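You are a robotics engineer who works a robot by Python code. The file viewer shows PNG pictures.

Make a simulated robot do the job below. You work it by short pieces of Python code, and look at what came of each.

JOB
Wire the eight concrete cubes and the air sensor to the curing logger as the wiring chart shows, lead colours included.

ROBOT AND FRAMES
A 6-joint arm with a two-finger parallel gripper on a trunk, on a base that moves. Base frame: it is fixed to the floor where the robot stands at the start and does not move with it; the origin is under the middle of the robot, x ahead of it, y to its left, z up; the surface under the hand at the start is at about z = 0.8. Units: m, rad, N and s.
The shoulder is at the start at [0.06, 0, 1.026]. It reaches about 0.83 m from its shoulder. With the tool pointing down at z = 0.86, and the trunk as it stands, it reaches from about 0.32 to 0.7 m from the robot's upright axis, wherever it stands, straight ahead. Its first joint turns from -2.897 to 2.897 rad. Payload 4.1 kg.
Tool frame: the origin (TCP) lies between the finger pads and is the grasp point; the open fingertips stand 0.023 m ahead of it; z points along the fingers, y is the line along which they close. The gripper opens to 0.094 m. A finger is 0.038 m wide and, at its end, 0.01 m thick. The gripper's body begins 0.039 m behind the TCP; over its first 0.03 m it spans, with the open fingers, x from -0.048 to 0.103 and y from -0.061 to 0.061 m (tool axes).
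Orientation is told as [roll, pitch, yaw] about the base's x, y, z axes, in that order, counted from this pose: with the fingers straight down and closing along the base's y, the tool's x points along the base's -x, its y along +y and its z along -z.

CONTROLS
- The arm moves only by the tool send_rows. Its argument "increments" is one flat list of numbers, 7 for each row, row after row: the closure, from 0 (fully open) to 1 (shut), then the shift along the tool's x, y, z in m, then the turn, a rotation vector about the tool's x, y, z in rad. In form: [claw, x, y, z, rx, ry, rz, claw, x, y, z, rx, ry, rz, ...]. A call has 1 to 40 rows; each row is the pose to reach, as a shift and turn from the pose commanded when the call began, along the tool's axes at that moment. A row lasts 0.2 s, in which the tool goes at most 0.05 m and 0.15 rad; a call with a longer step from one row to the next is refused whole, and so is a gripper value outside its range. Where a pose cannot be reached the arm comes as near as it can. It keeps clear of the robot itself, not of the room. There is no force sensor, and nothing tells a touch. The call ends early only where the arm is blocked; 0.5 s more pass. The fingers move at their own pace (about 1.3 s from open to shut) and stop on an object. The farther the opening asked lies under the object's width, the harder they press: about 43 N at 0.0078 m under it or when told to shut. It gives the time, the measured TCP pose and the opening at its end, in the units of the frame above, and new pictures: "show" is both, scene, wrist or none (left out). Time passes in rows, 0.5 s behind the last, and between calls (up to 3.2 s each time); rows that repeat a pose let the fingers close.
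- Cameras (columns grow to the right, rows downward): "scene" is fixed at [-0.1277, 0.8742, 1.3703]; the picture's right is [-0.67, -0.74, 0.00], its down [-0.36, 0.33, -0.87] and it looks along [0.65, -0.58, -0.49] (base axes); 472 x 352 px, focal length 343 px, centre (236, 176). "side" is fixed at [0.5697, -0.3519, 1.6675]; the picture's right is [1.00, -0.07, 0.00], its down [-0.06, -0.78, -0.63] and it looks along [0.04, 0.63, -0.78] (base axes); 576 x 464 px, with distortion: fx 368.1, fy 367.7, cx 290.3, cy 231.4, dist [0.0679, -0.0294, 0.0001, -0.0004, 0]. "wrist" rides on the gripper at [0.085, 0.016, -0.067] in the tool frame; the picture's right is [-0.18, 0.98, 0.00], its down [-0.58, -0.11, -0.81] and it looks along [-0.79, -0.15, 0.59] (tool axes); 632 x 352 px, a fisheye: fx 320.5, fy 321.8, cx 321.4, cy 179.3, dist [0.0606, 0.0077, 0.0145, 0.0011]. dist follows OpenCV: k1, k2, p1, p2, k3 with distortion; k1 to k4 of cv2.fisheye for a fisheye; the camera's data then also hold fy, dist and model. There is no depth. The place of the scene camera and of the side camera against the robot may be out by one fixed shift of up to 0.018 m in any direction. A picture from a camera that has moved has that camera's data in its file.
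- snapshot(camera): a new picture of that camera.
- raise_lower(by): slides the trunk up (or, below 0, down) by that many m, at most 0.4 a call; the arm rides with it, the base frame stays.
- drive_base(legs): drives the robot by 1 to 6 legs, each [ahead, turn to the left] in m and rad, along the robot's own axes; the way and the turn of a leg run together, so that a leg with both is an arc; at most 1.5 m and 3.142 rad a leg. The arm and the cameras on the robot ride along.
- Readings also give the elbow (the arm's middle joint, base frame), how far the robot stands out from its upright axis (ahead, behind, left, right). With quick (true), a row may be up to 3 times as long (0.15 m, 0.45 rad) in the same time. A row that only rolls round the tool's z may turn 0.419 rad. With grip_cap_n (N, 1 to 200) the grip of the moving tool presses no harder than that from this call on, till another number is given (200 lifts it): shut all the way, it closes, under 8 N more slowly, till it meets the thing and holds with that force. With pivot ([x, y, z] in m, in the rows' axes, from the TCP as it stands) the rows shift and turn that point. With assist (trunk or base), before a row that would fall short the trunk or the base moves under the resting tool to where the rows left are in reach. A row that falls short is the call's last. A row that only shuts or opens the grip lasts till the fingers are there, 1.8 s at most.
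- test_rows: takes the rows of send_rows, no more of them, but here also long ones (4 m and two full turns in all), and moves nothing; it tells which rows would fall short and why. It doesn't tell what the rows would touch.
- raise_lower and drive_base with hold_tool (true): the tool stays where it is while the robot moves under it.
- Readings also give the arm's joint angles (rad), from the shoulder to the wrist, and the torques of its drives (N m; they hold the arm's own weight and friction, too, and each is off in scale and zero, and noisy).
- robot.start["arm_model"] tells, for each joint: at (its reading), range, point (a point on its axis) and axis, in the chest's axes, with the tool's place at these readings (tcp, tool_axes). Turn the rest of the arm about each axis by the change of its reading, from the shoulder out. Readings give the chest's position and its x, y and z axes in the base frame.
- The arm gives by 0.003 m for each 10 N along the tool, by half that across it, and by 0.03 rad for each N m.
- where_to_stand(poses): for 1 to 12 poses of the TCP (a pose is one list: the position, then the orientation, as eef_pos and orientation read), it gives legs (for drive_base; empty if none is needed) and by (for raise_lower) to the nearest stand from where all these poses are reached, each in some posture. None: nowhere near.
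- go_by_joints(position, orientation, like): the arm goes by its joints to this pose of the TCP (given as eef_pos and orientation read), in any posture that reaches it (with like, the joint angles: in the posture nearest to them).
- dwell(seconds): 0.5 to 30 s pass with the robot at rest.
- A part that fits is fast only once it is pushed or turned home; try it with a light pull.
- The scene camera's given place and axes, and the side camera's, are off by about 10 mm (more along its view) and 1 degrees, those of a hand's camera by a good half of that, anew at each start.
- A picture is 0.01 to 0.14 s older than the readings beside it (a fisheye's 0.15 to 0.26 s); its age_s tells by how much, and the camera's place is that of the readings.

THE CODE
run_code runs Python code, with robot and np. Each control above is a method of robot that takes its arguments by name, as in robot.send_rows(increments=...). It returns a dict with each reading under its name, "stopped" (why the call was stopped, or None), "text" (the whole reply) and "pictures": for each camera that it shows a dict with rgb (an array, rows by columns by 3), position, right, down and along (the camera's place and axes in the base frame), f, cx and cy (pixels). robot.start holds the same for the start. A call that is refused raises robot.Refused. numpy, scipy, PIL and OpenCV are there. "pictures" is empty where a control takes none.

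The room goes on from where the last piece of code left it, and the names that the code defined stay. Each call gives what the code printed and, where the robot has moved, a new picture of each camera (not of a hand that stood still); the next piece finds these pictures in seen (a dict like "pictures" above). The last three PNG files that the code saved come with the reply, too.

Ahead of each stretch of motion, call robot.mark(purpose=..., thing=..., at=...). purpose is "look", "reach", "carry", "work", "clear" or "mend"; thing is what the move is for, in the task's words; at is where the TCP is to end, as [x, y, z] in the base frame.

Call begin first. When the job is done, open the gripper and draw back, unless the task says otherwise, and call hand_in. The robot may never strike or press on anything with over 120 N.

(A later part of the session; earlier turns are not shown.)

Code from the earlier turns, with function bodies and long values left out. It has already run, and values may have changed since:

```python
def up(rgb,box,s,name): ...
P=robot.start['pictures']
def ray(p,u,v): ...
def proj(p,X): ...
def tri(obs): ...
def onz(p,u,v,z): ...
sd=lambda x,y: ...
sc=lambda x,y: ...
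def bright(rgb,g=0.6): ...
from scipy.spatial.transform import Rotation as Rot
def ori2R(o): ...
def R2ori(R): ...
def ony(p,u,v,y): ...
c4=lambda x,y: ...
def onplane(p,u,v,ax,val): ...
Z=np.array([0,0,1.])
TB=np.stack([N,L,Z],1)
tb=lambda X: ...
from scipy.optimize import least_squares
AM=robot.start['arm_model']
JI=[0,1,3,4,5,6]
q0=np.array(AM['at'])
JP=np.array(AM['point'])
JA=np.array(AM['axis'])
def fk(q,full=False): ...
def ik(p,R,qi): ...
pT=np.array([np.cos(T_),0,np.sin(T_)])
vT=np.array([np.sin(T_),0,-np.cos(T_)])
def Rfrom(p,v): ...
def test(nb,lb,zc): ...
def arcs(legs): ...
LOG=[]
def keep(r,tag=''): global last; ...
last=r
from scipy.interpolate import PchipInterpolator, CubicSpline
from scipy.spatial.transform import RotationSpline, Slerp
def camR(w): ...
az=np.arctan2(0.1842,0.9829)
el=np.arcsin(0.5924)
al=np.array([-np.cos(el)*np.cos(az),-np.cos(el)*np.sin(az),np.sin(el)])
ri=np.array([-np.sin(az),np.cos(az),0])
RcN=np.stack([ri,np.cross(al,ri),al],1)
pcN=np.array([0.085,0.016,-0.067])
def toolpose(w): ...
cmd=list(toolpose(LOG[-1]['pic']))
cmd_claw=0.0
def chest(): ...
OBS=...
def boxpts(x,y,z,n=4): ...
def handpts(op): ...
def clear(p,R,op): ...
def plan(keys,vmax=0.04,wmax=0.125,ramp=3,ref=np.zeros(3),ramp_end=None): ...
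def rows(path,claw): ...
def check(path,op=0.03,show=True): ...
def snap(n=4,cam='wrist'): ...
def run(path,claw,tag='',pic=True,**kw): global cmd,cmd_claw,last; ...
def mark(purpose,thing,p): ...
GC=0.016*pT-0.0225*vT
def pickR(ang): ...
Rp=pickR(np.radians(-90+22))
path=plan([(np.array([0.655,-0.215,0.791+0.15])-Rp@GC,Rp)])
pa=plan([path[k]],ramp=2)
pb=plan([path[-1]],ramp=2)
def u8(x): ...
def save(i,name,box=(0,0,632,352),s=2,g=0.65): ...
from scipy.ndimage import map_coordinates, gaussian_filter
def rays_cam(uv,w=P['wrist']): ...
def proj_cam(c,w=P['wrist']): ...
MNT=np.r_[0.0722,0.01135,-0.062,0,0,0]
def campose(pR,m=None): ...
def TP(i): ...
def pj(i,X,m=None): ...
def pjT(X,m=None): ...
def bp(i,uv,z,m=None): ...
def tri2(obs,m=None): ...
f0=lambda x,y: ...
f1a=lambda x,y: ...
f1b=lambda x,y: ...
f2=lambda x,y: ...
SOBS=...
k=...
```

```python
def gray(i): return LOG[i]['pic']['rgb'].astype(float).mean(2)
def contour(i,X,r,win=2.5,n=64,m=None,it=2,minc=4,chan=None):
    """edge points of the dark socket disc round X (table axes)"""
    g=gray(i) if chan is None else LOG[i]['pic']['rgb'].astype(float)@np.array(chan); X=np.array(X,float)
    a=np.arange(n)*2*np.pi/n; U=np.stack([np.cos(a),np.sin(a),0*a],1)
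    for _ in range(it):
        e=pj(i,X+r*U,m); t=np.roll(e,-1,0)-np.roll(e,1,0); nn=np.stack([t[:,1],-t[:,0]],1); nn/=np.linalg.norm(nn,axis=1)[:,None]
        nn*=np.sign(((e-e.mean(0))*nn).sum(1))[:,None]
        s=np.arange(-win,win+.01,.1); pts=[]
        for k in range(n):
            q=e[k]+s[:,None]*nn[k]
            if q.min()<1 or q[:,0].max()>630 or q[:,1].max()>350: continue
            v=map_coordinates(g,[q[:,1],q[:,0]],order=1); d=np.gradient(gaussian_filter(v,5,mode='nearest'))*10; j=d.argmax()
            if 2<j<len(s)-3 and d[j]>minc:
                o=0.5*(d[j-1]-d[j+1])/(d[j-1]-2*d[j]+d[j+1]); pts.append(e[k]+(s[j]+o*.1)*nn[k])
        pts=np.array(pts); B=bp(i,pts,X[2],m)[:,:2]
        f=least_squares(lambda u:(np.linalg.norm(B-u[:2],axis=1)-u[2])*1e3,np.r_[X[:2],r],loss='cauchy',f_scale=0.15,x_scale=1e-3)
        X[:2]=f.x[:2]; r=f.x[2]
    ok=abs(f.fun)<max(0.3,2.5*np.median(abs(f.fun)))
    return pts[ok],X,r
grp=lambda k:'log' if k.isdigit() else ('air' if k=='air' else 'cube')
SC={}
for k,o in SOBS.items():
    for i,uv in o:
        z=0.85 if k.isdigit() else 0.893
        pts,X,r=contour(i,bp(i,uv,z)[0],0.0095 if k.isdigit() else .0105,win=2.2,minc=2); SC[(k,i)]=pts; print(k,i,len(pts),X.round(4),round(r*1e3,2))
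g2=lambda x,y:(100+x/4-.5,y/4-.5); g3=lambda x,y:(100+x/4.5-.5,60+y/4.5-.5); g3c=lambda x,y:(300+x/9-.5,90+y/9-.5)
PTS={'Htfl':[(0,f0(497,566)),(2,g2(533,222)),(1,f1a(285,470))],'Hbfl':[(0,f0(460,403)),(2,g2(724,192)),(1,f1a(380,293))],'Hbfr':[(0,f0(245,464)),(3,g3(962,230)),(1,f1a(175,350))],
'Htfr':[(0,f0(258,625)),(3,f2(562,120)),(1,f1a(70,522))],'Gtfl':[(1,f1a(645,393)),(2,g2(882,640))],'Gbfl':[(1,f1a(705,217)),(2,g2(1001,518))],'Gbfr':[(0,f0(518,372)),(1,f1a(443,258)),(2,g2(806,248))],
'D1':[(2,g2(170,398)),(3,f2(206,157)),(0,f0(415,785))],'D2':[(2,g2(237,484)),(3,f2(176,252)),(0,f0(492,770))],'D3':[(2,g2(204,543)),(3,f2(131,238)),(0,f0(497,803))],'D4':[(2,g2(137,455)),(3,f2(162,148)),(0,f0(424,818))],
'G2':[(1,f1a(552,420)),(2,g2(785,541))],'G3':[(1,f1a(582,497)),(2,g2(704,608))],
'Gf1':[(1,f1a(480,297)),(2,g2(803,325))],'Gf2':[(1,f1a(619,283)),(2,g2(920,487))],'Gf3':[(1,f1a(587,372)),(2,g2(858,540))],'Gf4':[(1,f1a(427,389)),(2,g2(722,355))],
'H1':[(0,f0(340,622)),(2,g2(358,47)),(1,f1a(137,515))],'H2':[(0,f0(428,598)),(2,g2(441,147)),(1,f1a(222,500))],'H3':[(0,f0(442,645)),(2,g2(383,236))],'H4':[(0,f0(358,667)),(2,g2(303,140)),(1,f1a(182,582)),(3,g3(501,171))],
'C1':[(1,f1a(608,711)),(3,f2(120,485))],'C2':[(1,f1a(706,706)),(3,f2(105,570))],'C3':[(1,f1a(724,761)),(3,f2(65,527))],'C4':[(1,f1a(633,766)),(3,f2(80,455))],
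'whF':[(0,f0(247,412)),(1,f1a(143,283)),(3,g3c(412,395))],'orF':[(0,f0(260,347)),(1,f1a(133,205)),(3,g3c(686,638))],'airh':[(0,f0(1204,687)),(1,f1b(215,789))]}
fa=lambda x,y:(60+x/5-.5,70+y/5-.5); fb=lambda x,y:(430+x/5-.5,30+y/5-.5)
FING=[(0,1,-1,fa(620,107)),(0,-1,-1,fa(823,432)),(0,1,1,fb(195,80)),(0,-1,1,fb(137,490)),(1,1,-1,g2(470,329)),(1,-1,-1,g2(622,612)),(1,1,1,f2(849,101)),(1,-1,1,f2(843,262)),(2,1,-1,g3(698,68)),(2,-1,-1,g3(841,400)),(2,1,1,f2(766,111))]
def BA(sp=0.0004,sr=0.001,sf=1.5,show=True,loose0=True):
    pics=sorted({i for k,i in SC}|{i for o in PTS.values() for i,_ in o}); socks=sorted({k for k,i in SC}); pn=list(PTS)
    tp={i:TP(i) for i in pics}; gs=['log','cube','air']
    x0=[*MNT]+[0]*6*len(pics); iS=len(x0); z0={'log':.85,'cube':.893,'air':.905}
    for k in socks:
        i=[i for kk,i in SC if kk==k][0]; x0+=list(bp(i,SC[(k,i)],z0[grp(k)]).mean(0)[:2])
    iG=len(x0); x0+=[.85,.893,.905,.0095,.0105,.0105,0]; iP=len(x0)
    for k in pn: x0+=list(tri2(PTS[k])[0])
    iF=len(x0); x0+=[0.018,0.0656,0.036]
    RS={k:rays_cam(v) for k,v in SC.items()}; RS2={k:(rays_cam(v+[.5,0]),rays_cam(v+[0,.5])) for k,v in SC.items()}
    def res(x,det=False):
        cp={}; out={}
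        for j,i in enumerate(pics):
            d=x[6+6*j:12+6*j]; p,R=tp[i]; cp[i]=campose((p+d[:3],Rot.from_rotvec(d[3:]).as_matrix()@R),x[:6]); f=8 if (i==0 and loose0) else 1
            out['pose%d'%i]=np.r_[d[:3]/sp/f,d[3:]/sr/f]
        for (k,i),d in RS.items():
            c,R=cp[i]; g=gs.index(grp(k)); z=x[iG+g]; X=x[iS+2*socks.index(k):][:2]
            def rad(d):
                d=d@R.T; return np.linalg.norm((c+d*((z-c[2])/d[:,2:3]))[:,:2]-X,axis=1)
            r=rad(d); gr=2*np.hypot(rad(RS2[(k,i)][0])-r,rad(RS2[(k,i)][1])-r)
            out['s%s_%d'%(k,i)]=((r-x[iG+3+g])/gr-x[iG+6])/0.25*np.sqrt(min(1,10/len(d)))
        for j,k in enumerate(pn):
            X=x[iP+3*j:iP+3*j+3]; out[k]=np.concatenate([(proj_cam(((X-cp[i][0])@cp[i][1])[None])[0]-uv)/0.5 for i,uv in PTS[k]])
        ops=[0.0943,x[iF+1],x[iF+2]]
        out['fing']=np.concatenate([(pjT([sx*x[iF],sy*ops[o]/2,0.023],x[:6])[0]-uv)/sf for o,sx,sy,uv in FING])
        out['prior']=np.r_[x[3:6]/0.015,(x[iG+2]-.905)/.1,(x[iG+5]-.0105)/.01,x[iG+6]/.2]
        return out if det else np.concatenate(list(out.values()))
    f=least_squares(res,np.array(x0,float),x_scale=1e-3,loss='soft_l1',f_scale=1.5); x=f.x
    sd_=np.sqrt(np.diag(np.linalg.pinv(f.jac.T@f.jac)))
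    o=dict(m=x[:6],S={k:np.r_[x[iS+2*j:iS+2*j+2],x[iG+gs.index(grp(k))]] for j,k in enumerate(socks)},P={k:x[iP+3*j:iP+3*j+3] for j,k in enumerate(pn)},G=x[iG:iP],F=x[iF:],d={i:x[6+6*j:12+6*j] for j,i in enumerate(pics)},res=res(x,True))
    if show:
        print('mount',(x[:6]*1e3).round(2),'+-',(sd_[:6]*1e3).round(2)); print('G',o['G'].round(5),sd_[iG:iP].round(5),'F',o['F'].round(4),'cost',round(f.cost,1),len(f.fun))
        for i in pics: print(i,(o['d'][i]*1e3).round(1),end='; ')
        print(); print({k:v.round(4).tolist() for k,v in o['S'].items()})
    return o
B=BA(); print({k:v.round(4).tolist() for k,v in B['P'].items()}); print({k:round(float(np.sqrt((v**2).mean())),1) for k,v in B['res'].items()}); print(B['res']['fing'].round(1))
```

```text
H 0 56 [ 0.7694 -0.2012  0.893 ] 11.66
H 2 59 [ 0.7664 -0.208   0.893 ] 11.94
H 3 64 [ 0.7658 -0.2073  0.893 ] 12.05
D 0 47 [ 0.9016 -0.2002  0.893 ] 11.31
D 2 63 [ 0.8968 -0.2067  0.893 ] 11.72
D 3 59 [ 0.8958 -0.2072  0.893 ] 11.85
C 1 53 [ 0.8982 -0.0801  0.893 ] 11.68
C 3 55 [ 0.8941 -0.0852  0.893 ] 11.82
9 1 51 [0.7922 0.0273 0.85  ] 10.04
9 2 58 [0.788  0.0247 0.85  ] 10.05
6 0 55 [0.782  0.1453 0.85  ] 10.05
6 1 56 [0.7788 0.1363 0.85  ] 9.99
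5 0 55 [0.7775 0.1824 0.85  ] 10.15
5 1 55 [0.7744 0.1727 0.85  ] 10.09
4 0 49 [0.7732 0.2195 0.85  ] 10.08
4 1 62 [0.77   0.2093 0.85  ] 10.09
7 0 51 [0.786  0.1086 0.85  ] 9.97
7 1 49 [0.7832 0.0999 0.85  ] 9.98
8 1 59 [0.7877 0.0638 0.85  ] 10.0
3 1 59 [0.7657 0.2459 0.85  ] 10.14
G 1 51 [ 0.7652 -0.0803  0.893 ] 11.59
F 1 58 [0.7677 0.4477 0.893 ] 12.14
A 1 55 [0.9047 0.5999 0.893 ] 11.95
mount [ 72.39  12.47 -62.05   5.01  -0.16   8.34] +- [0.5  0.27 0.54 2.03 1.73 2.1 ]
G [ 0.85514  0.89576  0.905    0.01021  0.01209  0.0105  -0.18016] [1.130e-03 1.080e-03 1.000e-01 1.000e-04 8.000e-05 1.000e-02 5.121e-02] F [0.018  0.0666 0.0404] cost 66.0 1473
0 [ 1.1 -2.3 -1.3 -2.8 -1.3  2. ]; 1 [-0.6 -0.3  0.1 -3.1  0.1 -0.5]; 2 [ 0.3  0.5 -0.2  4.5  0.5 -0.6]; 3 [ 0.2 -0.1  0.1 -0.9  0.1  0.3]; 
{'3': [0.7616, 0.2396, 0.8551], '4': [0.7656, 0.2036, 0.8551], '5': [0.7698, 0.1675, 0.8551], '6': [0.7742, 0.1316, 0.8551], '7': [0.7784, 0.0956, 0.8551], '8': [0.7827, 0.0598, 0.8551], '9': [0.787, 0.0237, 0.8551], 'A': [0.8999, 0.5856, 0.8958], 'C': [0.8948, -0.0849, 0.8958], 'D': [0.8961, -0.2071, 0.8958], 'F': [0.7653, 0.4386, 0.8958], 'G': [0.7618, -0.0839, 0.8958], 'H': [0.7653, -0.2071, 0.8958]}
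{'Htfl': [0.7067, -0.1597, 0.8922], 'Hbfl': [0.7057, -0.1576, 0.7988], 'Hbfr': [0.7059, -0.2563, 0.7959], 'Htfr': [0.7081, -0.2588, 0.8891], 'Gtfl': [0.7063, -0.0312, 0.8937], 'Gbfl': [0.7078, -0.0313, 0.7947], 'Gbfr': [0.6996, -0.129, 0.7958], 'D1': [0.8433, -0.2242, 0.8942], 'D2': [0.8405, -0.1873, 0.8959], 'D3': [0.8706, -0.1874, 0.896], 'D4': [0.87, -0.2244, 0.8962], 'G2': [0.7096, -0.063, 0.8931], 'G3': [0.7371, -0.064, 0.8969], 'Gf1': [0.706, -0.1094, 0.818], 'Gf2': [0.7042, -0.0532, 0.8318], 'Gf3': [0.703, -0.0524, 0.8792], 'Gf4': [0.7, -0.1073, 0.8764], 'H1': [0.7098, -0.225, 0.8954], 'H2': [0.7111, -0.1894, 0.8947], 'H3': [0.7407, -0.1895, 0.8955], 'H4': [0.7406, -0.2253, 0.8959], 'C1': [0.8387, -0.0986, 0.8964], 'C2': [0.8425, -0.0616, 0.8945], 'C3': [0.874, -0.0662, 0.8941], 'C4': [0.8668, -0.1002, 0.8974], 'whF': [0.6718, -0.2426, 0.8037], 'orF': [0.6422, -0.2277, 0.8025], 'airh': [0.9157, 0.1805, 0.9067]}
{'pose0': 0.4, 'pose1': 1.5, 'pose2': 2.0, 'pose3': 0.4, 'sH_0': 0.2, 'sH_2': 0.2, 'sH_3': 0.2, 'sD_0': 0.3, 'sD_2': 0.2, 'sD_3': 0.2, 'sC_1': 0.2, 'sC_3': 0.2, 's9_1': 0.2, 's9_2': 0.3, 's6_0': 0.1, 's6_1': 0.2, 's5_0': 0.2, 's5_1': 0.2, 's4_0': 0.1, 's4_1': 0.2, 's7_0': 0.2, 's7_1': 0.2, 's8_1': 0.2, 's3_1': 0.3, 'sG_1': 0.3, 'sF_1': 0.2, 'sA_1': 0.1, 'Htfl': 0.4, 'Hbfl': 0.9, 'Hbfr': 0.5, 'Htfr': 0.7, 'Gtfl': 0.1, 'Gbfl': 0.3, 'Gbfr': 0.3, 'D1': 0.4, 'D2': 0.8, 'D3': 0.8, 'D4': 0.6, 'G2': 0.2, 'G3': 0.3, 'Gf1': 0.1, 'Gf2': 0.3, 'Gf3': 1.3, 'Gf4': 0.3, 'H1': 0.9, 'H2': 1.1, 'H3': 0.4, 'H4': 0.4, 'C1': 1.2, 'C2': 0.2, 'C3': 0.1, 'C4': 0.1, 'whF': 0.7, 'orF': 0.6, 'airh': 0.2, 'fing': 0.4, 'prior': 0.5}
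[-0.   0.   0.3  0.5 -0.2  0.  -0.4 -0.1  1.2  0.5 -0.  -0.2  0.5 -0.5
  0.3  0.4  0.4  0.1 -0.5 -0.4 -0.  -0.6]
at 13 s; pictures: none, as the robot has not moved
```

```python
B=BA(sp=0.0006,sr=0.0025); MNT=B['m'].copy(); print({k:B['P'][k].round(4).tolist() for k in ['Htfl','Hbfl','Hbfr','Htfr','Gtfl','Gbfl','Gbfr','whF','orF','airh']})
ZT=0.7957
for nm,q in dict(f1=(357,380),f2=(472,412),r1=(280,655),r2=(393,690),tip=(452,257),rel=(301,787),of1=(622,622),of2=(752,655),or1=(552,908),or2=(675,935),otip=(731,495)).items():
    print(nm,bp(3,g3c(*q),ZT+.0055)[0].round(4))
print('H corner',bp(3,g3(962,230),ZT).round(4),bp(3,g3(815,725),ZT).round(4),bp(3,f2(562,120),ZT+.1).round(4))
```

```text
mount [ 72.27  12.4  -62.     4.59   0.52   7.48] +- [0.53 0.33 0.55 2.56 2.36 2.66]
G [ 0.855    0.89538  0.905    0.01022  0.0121   0.0105  -0.19281] [1.310e-03 1.290e-03 1.000e-01 1.000e-04 9.000e-05 1.000e-02 5.227e-02] F [0.0179 0.0665 0.0404] cost 56.5 1473
0 [ 1.1 -2.9 -1.3 -3.3 -1.1  2. ]; 1 [-0.6 -0.2 -0.  -4.8  0.6 -1.5]; 2 [ 0.4  0.4 -0.1  4.5  1.  -1.1]; 3 [ 0.1 -0.1  0.1 -1.5  0.6  0.5]; 
{'3': [0.7609, 0.2391, 0.855], '4': [0.765, 0.2032, 0.855], '5': [0.7693, 0.1672, 0.855], '6': [0.7736, 0.1312, 0.855], '7': [0.7779, 0.0953, 0.855], '8': [0.7822, 0.0595, 0.855], '9': [0.7866, 0.0234, 0.855], 'A': [0.8987, 0.5841, 0.8954], 'C': [0.8944, -0.0851, 0.8954], 'D': [0.896, -0.2072, 0.8954], 'F': [0.7646, 0.4378, 0.8954], 'G': [0.7617, -0.0843, 0.8954], 'H': [0.7653, -0.2073, 0.8954]}
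{'Htfl': [0.7066, -0.1599, 0.892], 'Hbfl': [0.7053, -0.1578, 0.7988], 'Hbfr': [0.7056, -0.2566, 0.7959], 'Htfr': [0.7079, -0.259, 0.8891], 'Gtfl': [0.706, -0.0313, 0.8937], 'Gbfl': [0.7073, -0.0315, 0.7949], 'Gbfr': [0.6992, -0.1292, 0.7958], 'whF': [0.6716, -0.2429, 0.8037], 'orF': [0.642, -0.228, 0.8025], 'airh': [0.9148, 0.1802, 0.9066]}
f1 [ 0.6774 -0.2429  0.8012]
f2 [ 0.6664 -0.2427  0.8012]
r1 [ 0.6771 -0.2166  0.8012]
r2 [ 0.6663 -0.2163  0.8012]
tip [ 0.6721 -0.2563  0.8012]
rel [ 0.6718 -0.2057  0.8012]
of1 [ 0.6481 -0.2277  0.8012]
of2 [ 0.6361 -0.2279  0.8012]
or1 [ 0.6471 -0.2014  0.8012]
or2 [ 0.636  -0.2021  0.8012]
otip [ 0.6417 -0.2414  0.8012]
H corner [[ 0.7054 -0.2565  0.7957]] [[ 0.7052 -0.1584  0.7957]] [[ 0.7047 -0.2561  0.8957]]
at 13 s; pictures: none, as the robot has not moved
```

```python
def bpT(uv,ax,val,m=None):
    c,R=campose((np.zeros(3),np.eye(3)),m); d=rays_cam(uv)@R.T; return c+d*((val-c[ax])/d[:,ax:ax+1])
for q in [(698,68),(640,72),(600,88),(572,125),(545,200),(522,270),(480,293),(420,440),(357,660),(315,680),(283,825),(562,695),(505,690)]:
    print(q,(bpT(g3(*q),0,0.019)[0]*1e3).round(1))
for q in [(102,247),(566,209)]: print((bpT(q,2,-0.039)[0]*1e3).round(1))
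for q in [(78,331),(608,315),(75,345),(612,345)]: print((bpT(q,0,0.027)[0]*1e3).round(1),(bpT(q,0,0.031)[0]*1e3).round(1))
up(bright(snap(8,'side')['rgb']),(250,220,390,390),6.5,'a.png')
```

```text
(698, 68) [ 19.  -19.8  21.5]
(640, 72) [ 19.  -24.4  22.5]
(600, 88) [ 19.  -27.3  21.6]
(572, 125) [ 19.  -28.6  17.7]
(545, 200) [ 19.  -28.8   9.7]
(522, 270) [ 19.  -28.8   3. ]
(480, 293) [ 19.  -31.5   1.5]
(420, 440) [ 19.  -32.4 -10.4]
(357, 660) [ 19.  -32.2 -25.2]
(315, 680) [ 19.  -34.6 -26.2]
(283, 825) [ 19.  -34.1 -34.6]
(562, 695) [ 19.  -19.4 -28.4]
(505, 690) [ 19.  -22.7 -27.9]
[ 26.4 -44.2 -39. ]
[ 25.7  45.1 -39. ]
[ 27.  -43.1 -57. ] [ 31.  -38.2 -57.4]
[ 27.   44.6 -57.3] [ 31.   41.8 -57.7]
[ 27.  -42.9 -59.7] [ 31.  -38.  -59.9]
[ 27.   43.8 -61.4] [ 31.   41.  -61.5]
at 13 s; pictures: a.png
```

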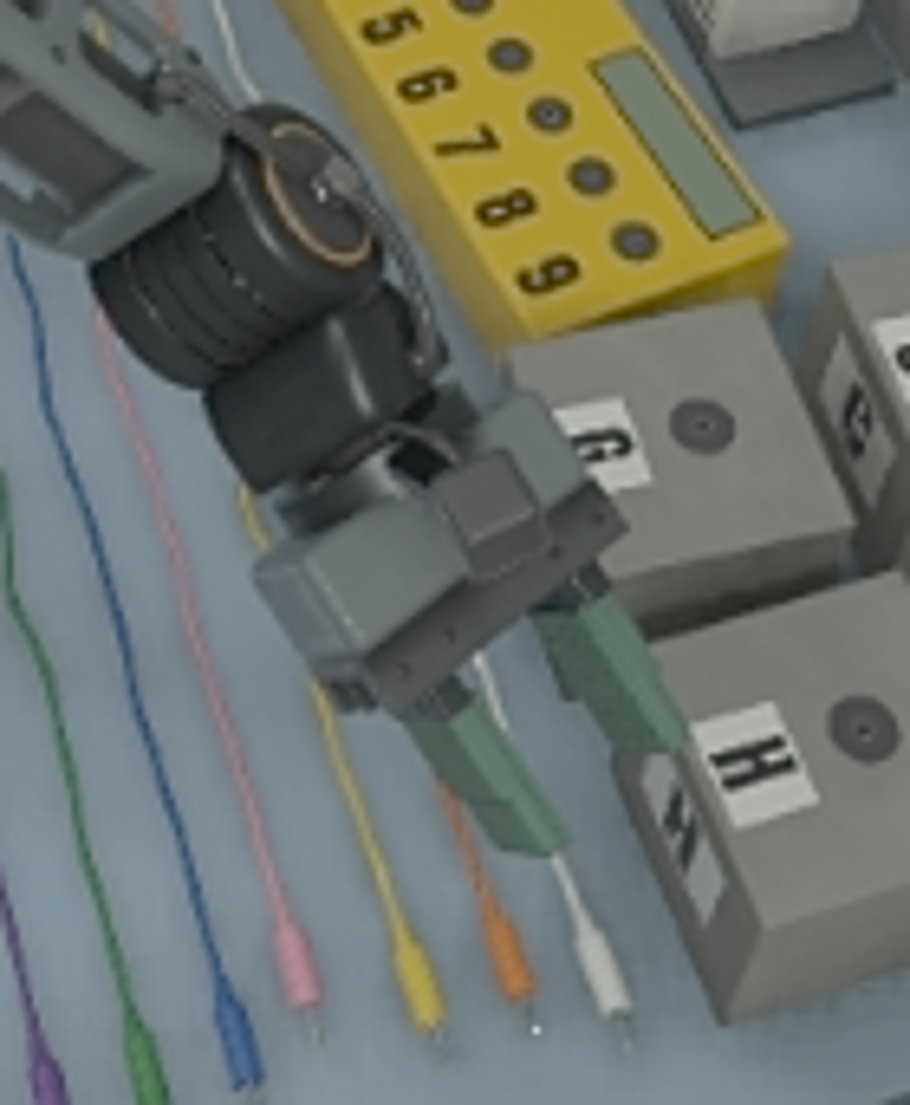

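```python
T_=np.radians(63)
pT=np.array([np.cos(T_),0,np.sin(T_)]); vT=np.array([np.sin(T_),0,-np.cos(T_)])
UF=0.0305; VA=-0.0219; CC=0.0095*pT+VA*vT
OBS.update({'H':(.7553,-.2073,.05,.05,.8955,0),'G':(.7525,-.083,.05,.05,.8955,-.07),'D':(.886,-.207,.05,.05,.8955,0),'C':(.885,-.084,.05,.05,.8955,-.07),'log':(.768,.168,.052,.175,.855,.12),'air':(.915,.18,.03,.035,.907,0),'table':(.67,.19,.3,2,ZT,0)})
for k in 'ABEF': OBS[k]=OBS[k][:4]+(.8955,OBS[k][5])
def handpts(op):
    f=[boxpts((-.019,.019),(s*op/2,s*(op/2+.0095)),(.003,.023),3) for s in(-1,1)]+[boxpts((-.019,.019),(s*op/2,s*(op/2+.014)),(-.036,.002),3) for s in(-1,1)]
    b=[boxpts((-.028,.028),(-.045,.045),(-.095,-.039)),boxpts((-.048,-.03),(-.025,.025),(-.11,-.055),2),boxpts((.068,.103),(-.005,.035),(-.09,-.05),2)]
    b+=[np.array([[.045*np.cos(a),.045*np.sin(a),z] for a in np.arange(0,6.28,.5) for z in(-.11,-.14)])]
    b+=[np.array([[.06*np.cos(a)*np.cos(e),.06*np.sin(a)*np.cos(e),-.177+.06*np.sin(e)] for a in np.arange(0,6.28,.5) for e in(-.7,0,.7)])]
    return np.vstack(f),np.vstack(b)
clo=lambda op:float(np.clip(1-op/0.0943,0,1))
Rp=pickR(np.radians(-90+23)); Xg=np.array([0.6718,-0.2218,ZT+.0055])
pg=Xg-Rp@CC
print({k:round(v,4) for k,v in clear(pg,Rp,0.023).items() if v<0.03})
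path=plan([(pg+[-0.006,0.002,0.075],Rp),(pg+[-0.001,0,0.03],Rp)],vmax=0.022,ramp=2); check(path,0.023)
mark('reach','white lead, right plug',pg)
run(path,clo(0.023),'hover white R'); save(-1,'a.png')
```

```text
{'fing-H': 0.0065, 'fing-table': 0.0, 'body-H': 0.0044, 'body-G': 0.0163, 'body-table': 0.0096}
8 rows; ik err 0.0000 max dq [0.   0.05 0.02 0.08 0.02 0.08] q5 min 0.55 q end [ 0.59  0.92  1.61 -2.16  0.65 -0.57] {'fing-H': 0.0075, 'body-H': 0.0054, 'body-G': 0.0172}
hover white R #4 t 15.5 tcp [ 0.6663 -0.214   0.8543] minus cmd mm [-0.8 -0.9  1.2] rot mrad [ 5.2  0.4 -4.3] read-cam mm [-1.5 -1.2 -0.2] op 0.0228 chest z 1.0264
at 15 s; pictures: scene, wrist, side, a.png
```

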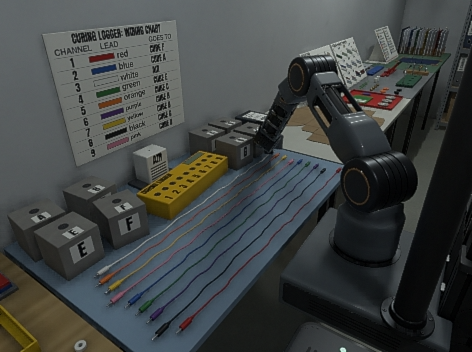

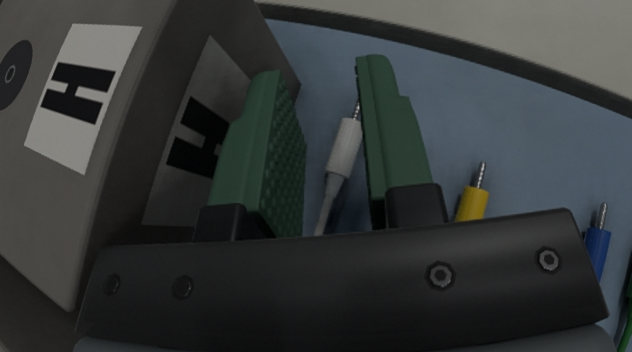

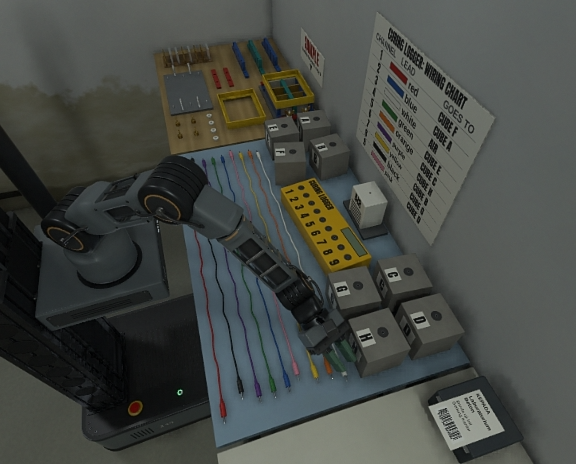

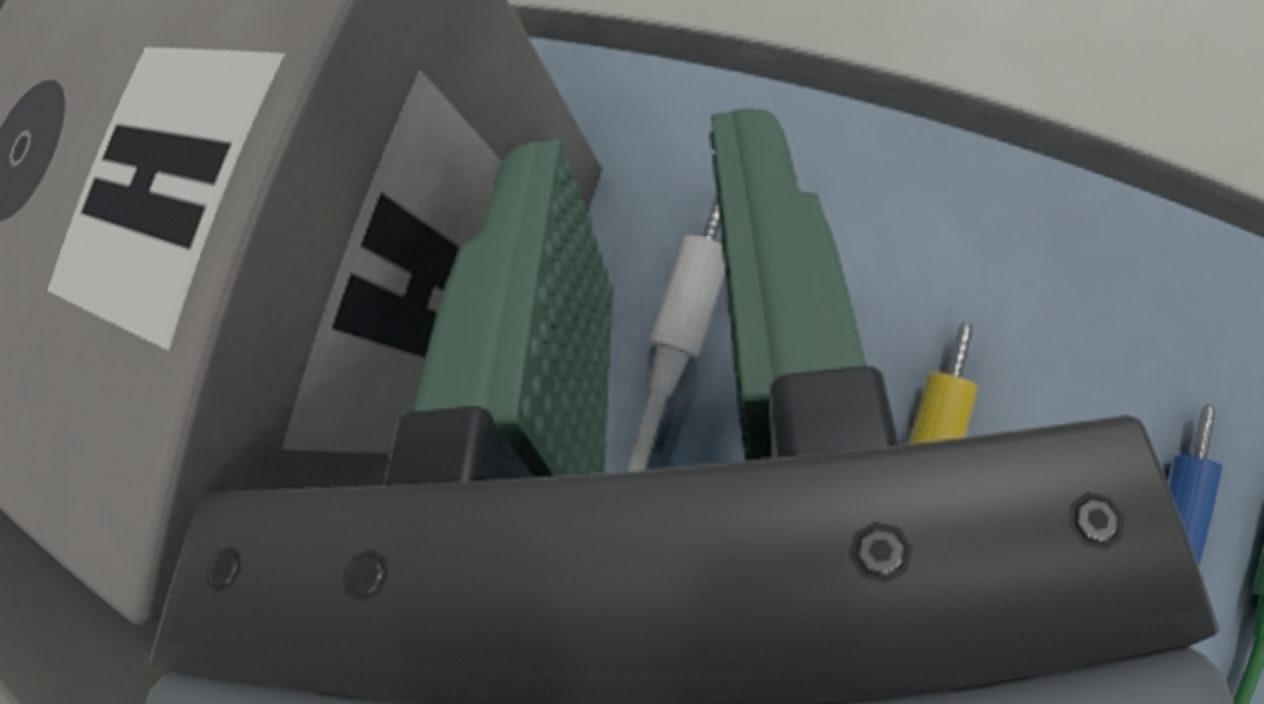

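```python
for k,q in dict(H1=(284,55),H2=(168,350),H3=(48,290),H4=(144,47),Hbfr=(601,170)).items(): PTS[k].append((4,f2(*q)))
pts,X,r=contour(4,bp(4,f2(20,148),.8955)[0],0.012); print(len(pts),X,r); SC[('H',4)]=pts
B=BA(sp=0.0006,sr=0.0025); MNT=B['m'].copy(); print({k:B['P'][k].round(4).tolist() for k in ['Htfl','Hbfl','Hbfr','H1','H2','whF','orF','airh']})
save(4,'a.png',(290,85,400,205),9); save(4,'b.png',(440,150,632,260),6)
```

```text
40 [ 0.76745671 -0.20727084  0.8955    ] 0.012325934592228392
mount [ 7.233e+01  1.245e+01 -6.202e+01  4.660e+00  1.000e-02  8.290e+00] +- [0.51 0.32 0.54 2.45 2.06 2.55]
G [ 0.85597  0.89658  0.905    0.0102   0.01207  0.0105  -0.19893] [1.140e-03 9.800e-04 1.000e-01 9.000e-05 7.000e-05 1.000e-02 4.825e-02] F [0.0179 0.0665 0.0404] cost 59.7 1529
0 [ 1.7 -2.3 -1.  -3.8 -0.3  2.1]; 1 [-0.5 -0.4 -0.1 -5.8  0.6 -1.6]; 2 [ 0.4  0.3  0.1  3.7  1.5 -1.2]; 3 [-0.3  0.   0.5 -1.6  0.4  0.6]; 4 [ 0.4  0.1 -0.5  0.7  0.1 -0.2]; 
{'3': [0.7604, 0.2381, 0.856], '4': [0.7645, 0.2023, 0.856], '5': [0.7688, 0.1664, 0.856], '6': [0.7731, 0.1306, 0.856], '7': [0.7773, 0.0947, 0.856], '8': [0.7817, 0.059, 0.856], '9': [0.786, 0.0229, 0.856], 'A': [0.8973, 0.5812, 0.8966], 'C': [0.8933, -0.0854, 0.8966], 'D': [0.8947, -0.207, 0.8966], 'F': [0.7638, 0.4358, 0.8966], 'G': [0.7609, -0.0843, 0.8966], 'H': [0.7644, -0.207, 0.8966]}
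{'Htfl': [0.7059, -0.1598, 0.8932], 'Hbfl': [0.7047, -0.1577, 0.8003], 'Hbfr': [0.7048, -0.2562, 0.7974], 'H1': [0.709, -0.225, 0.897], 'H2': [0.7096, -0.1889, 0.8965], 'whF': [0.6711, -0.2425, 0.805], 'orF': [0.6417, -0.2277, 0.8038], 'airh': [0.914, 0.1793, 0.9073]}
at 15 s; pictures: a.png, b.png
```

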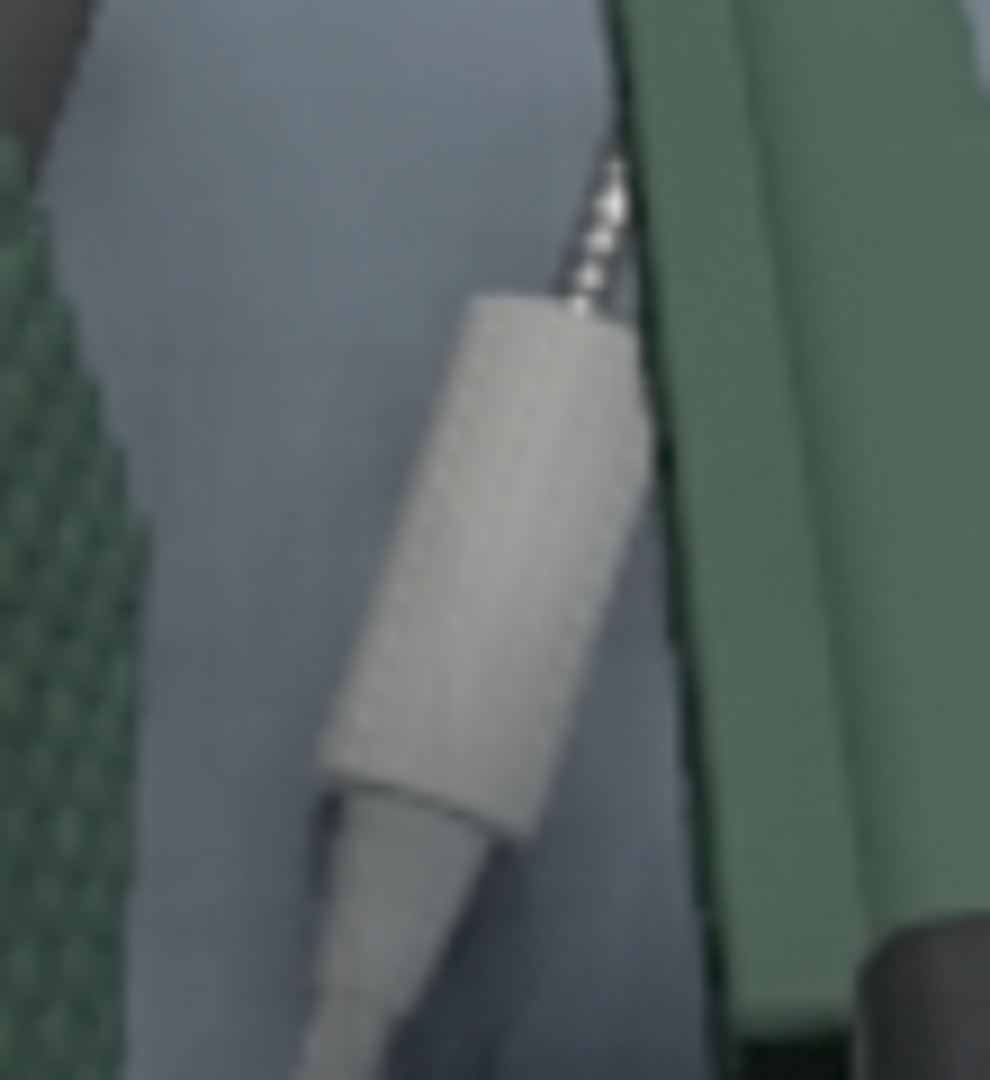

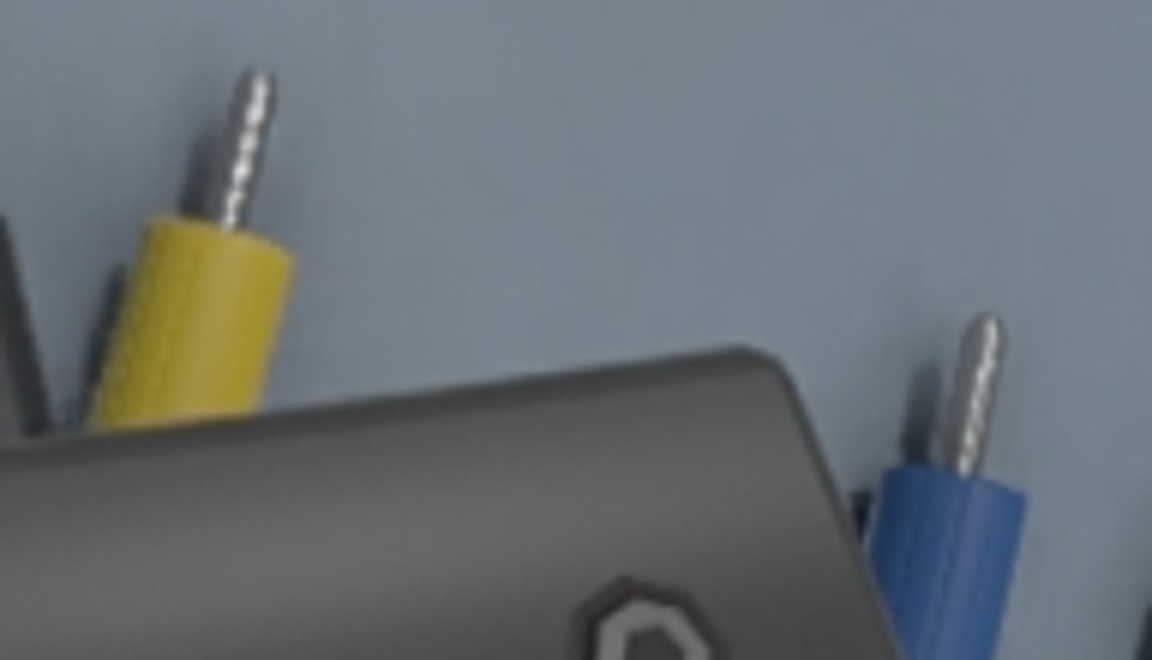

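```python
g4=lambda x,y:(290+x/9-.5,85+y/9-.5); g4b=lambda x,y:(440+x/6-.5,150+y/6-.5)
for z in (0.801,0.803,0.805):
    a,b,c=[bp(4,g4(*q),z)[0] for q in [(470,297),(322,760),(532,838)]]
    a3,b3,c3=[bp(3,g3c(*q),z)[0] for q in [(357,380),(280,655),(393,690)]]
    print(z,a.round(4),b.round(4),c.round(4),np.linalg.norm(a-b).round(4),np.linalg.norm(c-b).round(4),'| pic3',a3.round(4),b3.round(4),np.linalg.norm(a3-b3).round(4))
    print('  yellow',[bp(4,g4b(*q),z)[0].round(4) for q in [(147,217),(296,256),(258,67)]])
print('cube top edge',bp(4,[f2(355,0),f2(140,620),f2(250,250)],.8966).round(4), 'bottom',bp(4,f2(601,170),.797).round(4))
p,R=TP(4); print((handpts(0.023)[1]@R.T+p)[:64,0].max(), cmd[0],p)
```

```text
0.801 [ 0.6773 -0.2433  0.801 ] [ 0.6774 -0.2171  0.801 ] [ 0.6657 -0.2163  0.801 ] 0.0262 0.0118 | pic3 [ 0.6775 -0.2428  0.801 ] [ 0.6772 -0.2165  0.801 ] 0.0263
  yellow [array([ 0.6136, -0.2277,  0.801 ]), array([ 0.6014, -0.2282,  0.801 ]), array([ 0.6077, -0.2415,  0.801 ])]
0.803 [ 0.6769 -0.2427  0.803 ] [ 0.677  -0.2169  0.803 ] [ 0.6654 -0.2161  0.803 ] 0.0258 0.0116 | pic3 [ 0.6772 -0.2424  0.803 ] [ 0.6769 -0.2163  0.803 ] 0.0261
  yellow [array([ 0.614 , -0.2273,  0.803 ]), array([ 0.602 , -0.2278,  0.803 ]), array([ 0.6083, -0.2409,  0.803 ])]
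0.805 [ 0.6765 -0.2421  0.805 ] [ 0.6766 -0.2166  0.805 ] [ 0.6651 -0.2158  0.805 ] 0.0254 0.0114 | pic3 [ 0.6768 -0.242   0.805 ] [ 0.6765 -0.2161  0.805 ] 0.0259
  yellow [array([ 0.6145, -0.2269,  0.805 ]), array([ 0.6026, -0.2274,  0.805 ]), array([ 0.6088, -0.2403,  0.805 ])]
cube top edge [[ 0.7026 -0.2336  0.8966]
 [ 0.7036 -0.1586  0.8966]
 [ 0.7018 -0.2024  0.8966]] bottom [[ 0.7048 -0.2567  0.797 ]]
0.6992921116739819 [ 0.66708805 -0.2130552   0.8531    ] [ 0.66629868 -0.21397463  0.85426972]
at 15 s; pictures: none, as the robot has not moved
```

```python
p,R=TP(4); Xg=np.array([0.6710,-0.2220,0.7971+.0055-0.0004]); d=Xg-(p+R@CC); print(d)
path=plan([(cmd[0]+d,cmd[1])],vmax=0.012,ramp=1,ramp_end=3); print(len(path))
tq0=LOG[-1]['tq']
run(path,clo(0.023),'down white R'); print(tq0,LOG[-1]['tq']); save(-1,'a.png',(220,20,480,250),4.5)
```

```text
[ 0.00103656  0.0006215  -0.03012294]
5
down white R #5 t 16.7 tcp [ 0.6654 -0.2101  0.8294] minus cmd mm [-2.7  2.3  6.4] rot mrad [-8.2  1.6  2.9] read-cam mm [ 0.5 -2.6  0.9] op 0.0228 chest z 1.0265
[ 0.000e+00 -1.817e+01 -1.000e-02 -6.600e+00 -3.100e-01  8.000e-01
  2.000e-02] [ -0.19 -10.97  -0.02  -2.22   0.2   -0.99   0.21]
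at 17 s; pictures: scene, wrist, side, a.png
```

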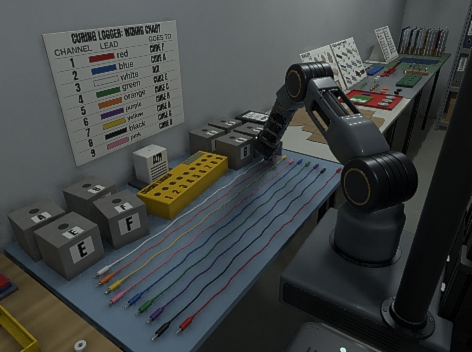

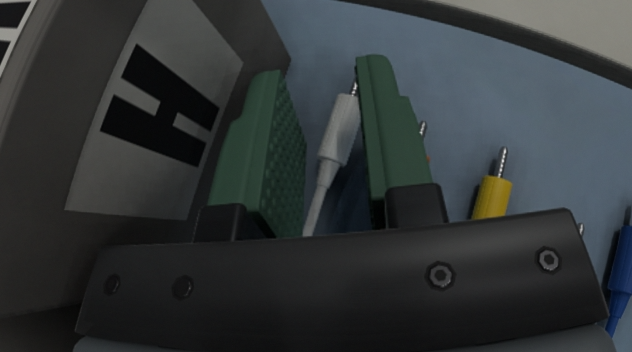

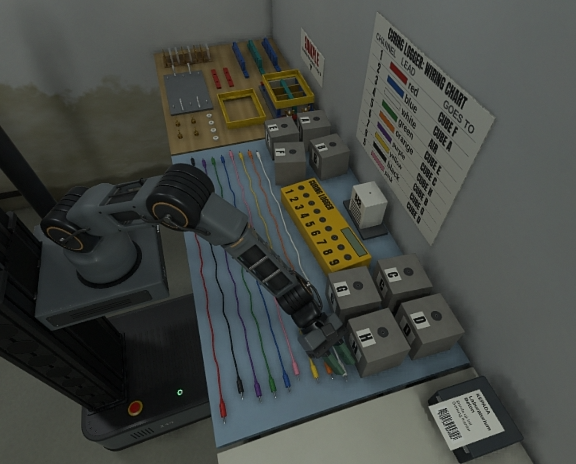

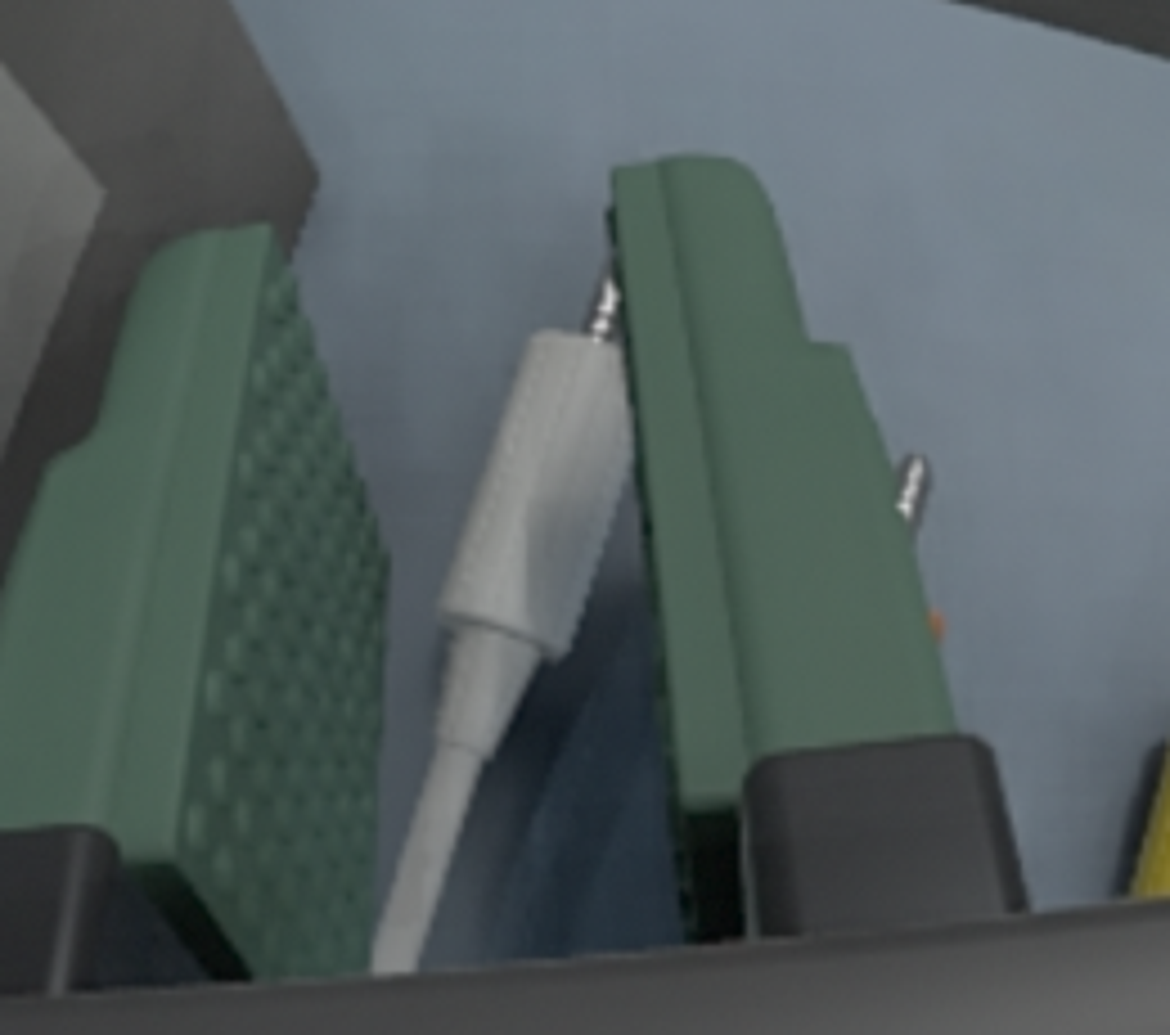

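```python
def jac(q):
    R=np.eye(3); t=np.zeros(3); A=[];Pn=[]
    for i,j in enumerate(JI):
        A.append(R@JA[j]); Pn.append(R@JP[j]+t)
        Rj=Rot.from_rotvec(JA[j]/np.linalg.norm(JA[j])*(q[i]-q0[j])).as_matrix(); t=R@(JP[j]-Rj@JP[j])+t; R=R@Rj
    p=R@np.array(AM['tcp'])+t
    return np.array([np.r_[np.cross(a,p-b),a] for a,b in zip(A,Pn)]).T
def wrench(i,j):
    q=LOG[j]['q'][JI]; J=jac(q); w=-np.linalg.solve(J.T,(LOG[j]['tq']-LOG[i]['tq'])[JI]); cR=chest()[1]
    return cR@w[:3],cR@w[3:]
F,M=wrench(4,5); p,R=TP(5); print('F',F.round(1),'M',M.round(2)); r0=np.cross(F,M)/(F@F); print('line through (table axes, from TCP)',r0.round(4),'tool',(R.T@r0).round(4),'dir',(R.T@F/np.linalg.norm(F)).round(2))
print('all torques',[(e['tag'],e['tq'].tolist()) for e in LOG[2:]])
g5=lambda x,y:(220+x/4.5-.5,20+y/4.5-.5)
for z in (0.801,0.803,0.805):
    a,b,c=[bp(5,g5(*q),z)[0] for q in [(533,333),(441,613),(565,660)]]
    print(z,a.round(4),b.round(4),c.round(4),np.linalg.norm(a-b).round(4),np.linalg.norm(c-b).round(4),'orange tip',bp(5,g5(916,453),z).round(4),'yel tip',bp(5,(505,147),z).round(4))
print('H corner',bp(5,g5(319,180),.797).round(4))
print({k:round(v,4) for k,v in clear(p,R,0.023).items() if v<0.03})
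up(bright(snap(8,'side')['rgb']),(270,270,390,400),7.5,'a.png');up(bright(snap(8,'scene')['rgb']),(220,90,330,190),9,'b.png')
```

```text
F [ 2.1 -1.2 11.4] M [-0.08  0.46 -0.49]
line through (table axes, from TCP) [-0.0347  0.0006  0.0064] tool [-0.0007  0.0317 -0.0155] dir [ 0.95 -0.12 -0.29]
all torques [('mid', [0.25, -13.39, 0.0, -7.61, -0.69, -0.11, 0.0]), ('above white R', [1.22, -17.06, -0.03, -7.04, -0.53, 0.46, 0.02]), ('hover white R', [0.0, -18.17, -0.01, -6.6, -0.31, 0.8, 0.02]), ('down white R', [-0.19, -10.97, -0.02, -2.22, 0.2, -0.99, 0.21])]
0.801 [ 0.676  -0.2419  0.801 ] [ 0.6758 -0.2146  0.801 ] [ 0.6641 -0.2137  0.801 ] 0.0273 0.0118 orange tip [[ 0.64   -0.2401  0.801 ]] yel tip [[ 0.6056 -0.2393  0.801 ]]
0.803 [ 0.6755 -0.2411  0.803 ] [ 0.6753 -0.2142  0.803 ] [ 0.6638 -0.2134  0.803 ] 0.0268 0.0116 orange tip [[ 0.6401 -0.2393  0.803 ]] yel tip [[ 0.6063 -0.2386  0.803 ]]
0.805 [ 0.675  -0.2403  0.805 ] [ 0.6748 -0.2139  0.805 ] [ 0.6635 -0.213   0.805 ] 0.0264 0.0114 orange tip [[ 0.6402 -0.2385  0.805 ]] yel tip [[ 0.6069 -0.2378  0.805 ]]
H corner [[ 0.7033 -0.2546  0.797 ]]
{'fing-H': 0.0091, 'fing-table': 0.0063, 'body-H': 0.0071, 'body-G': 0.0178, 'body-table': 0.0153}
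at 17 s; pictures: a.png, b.png
```

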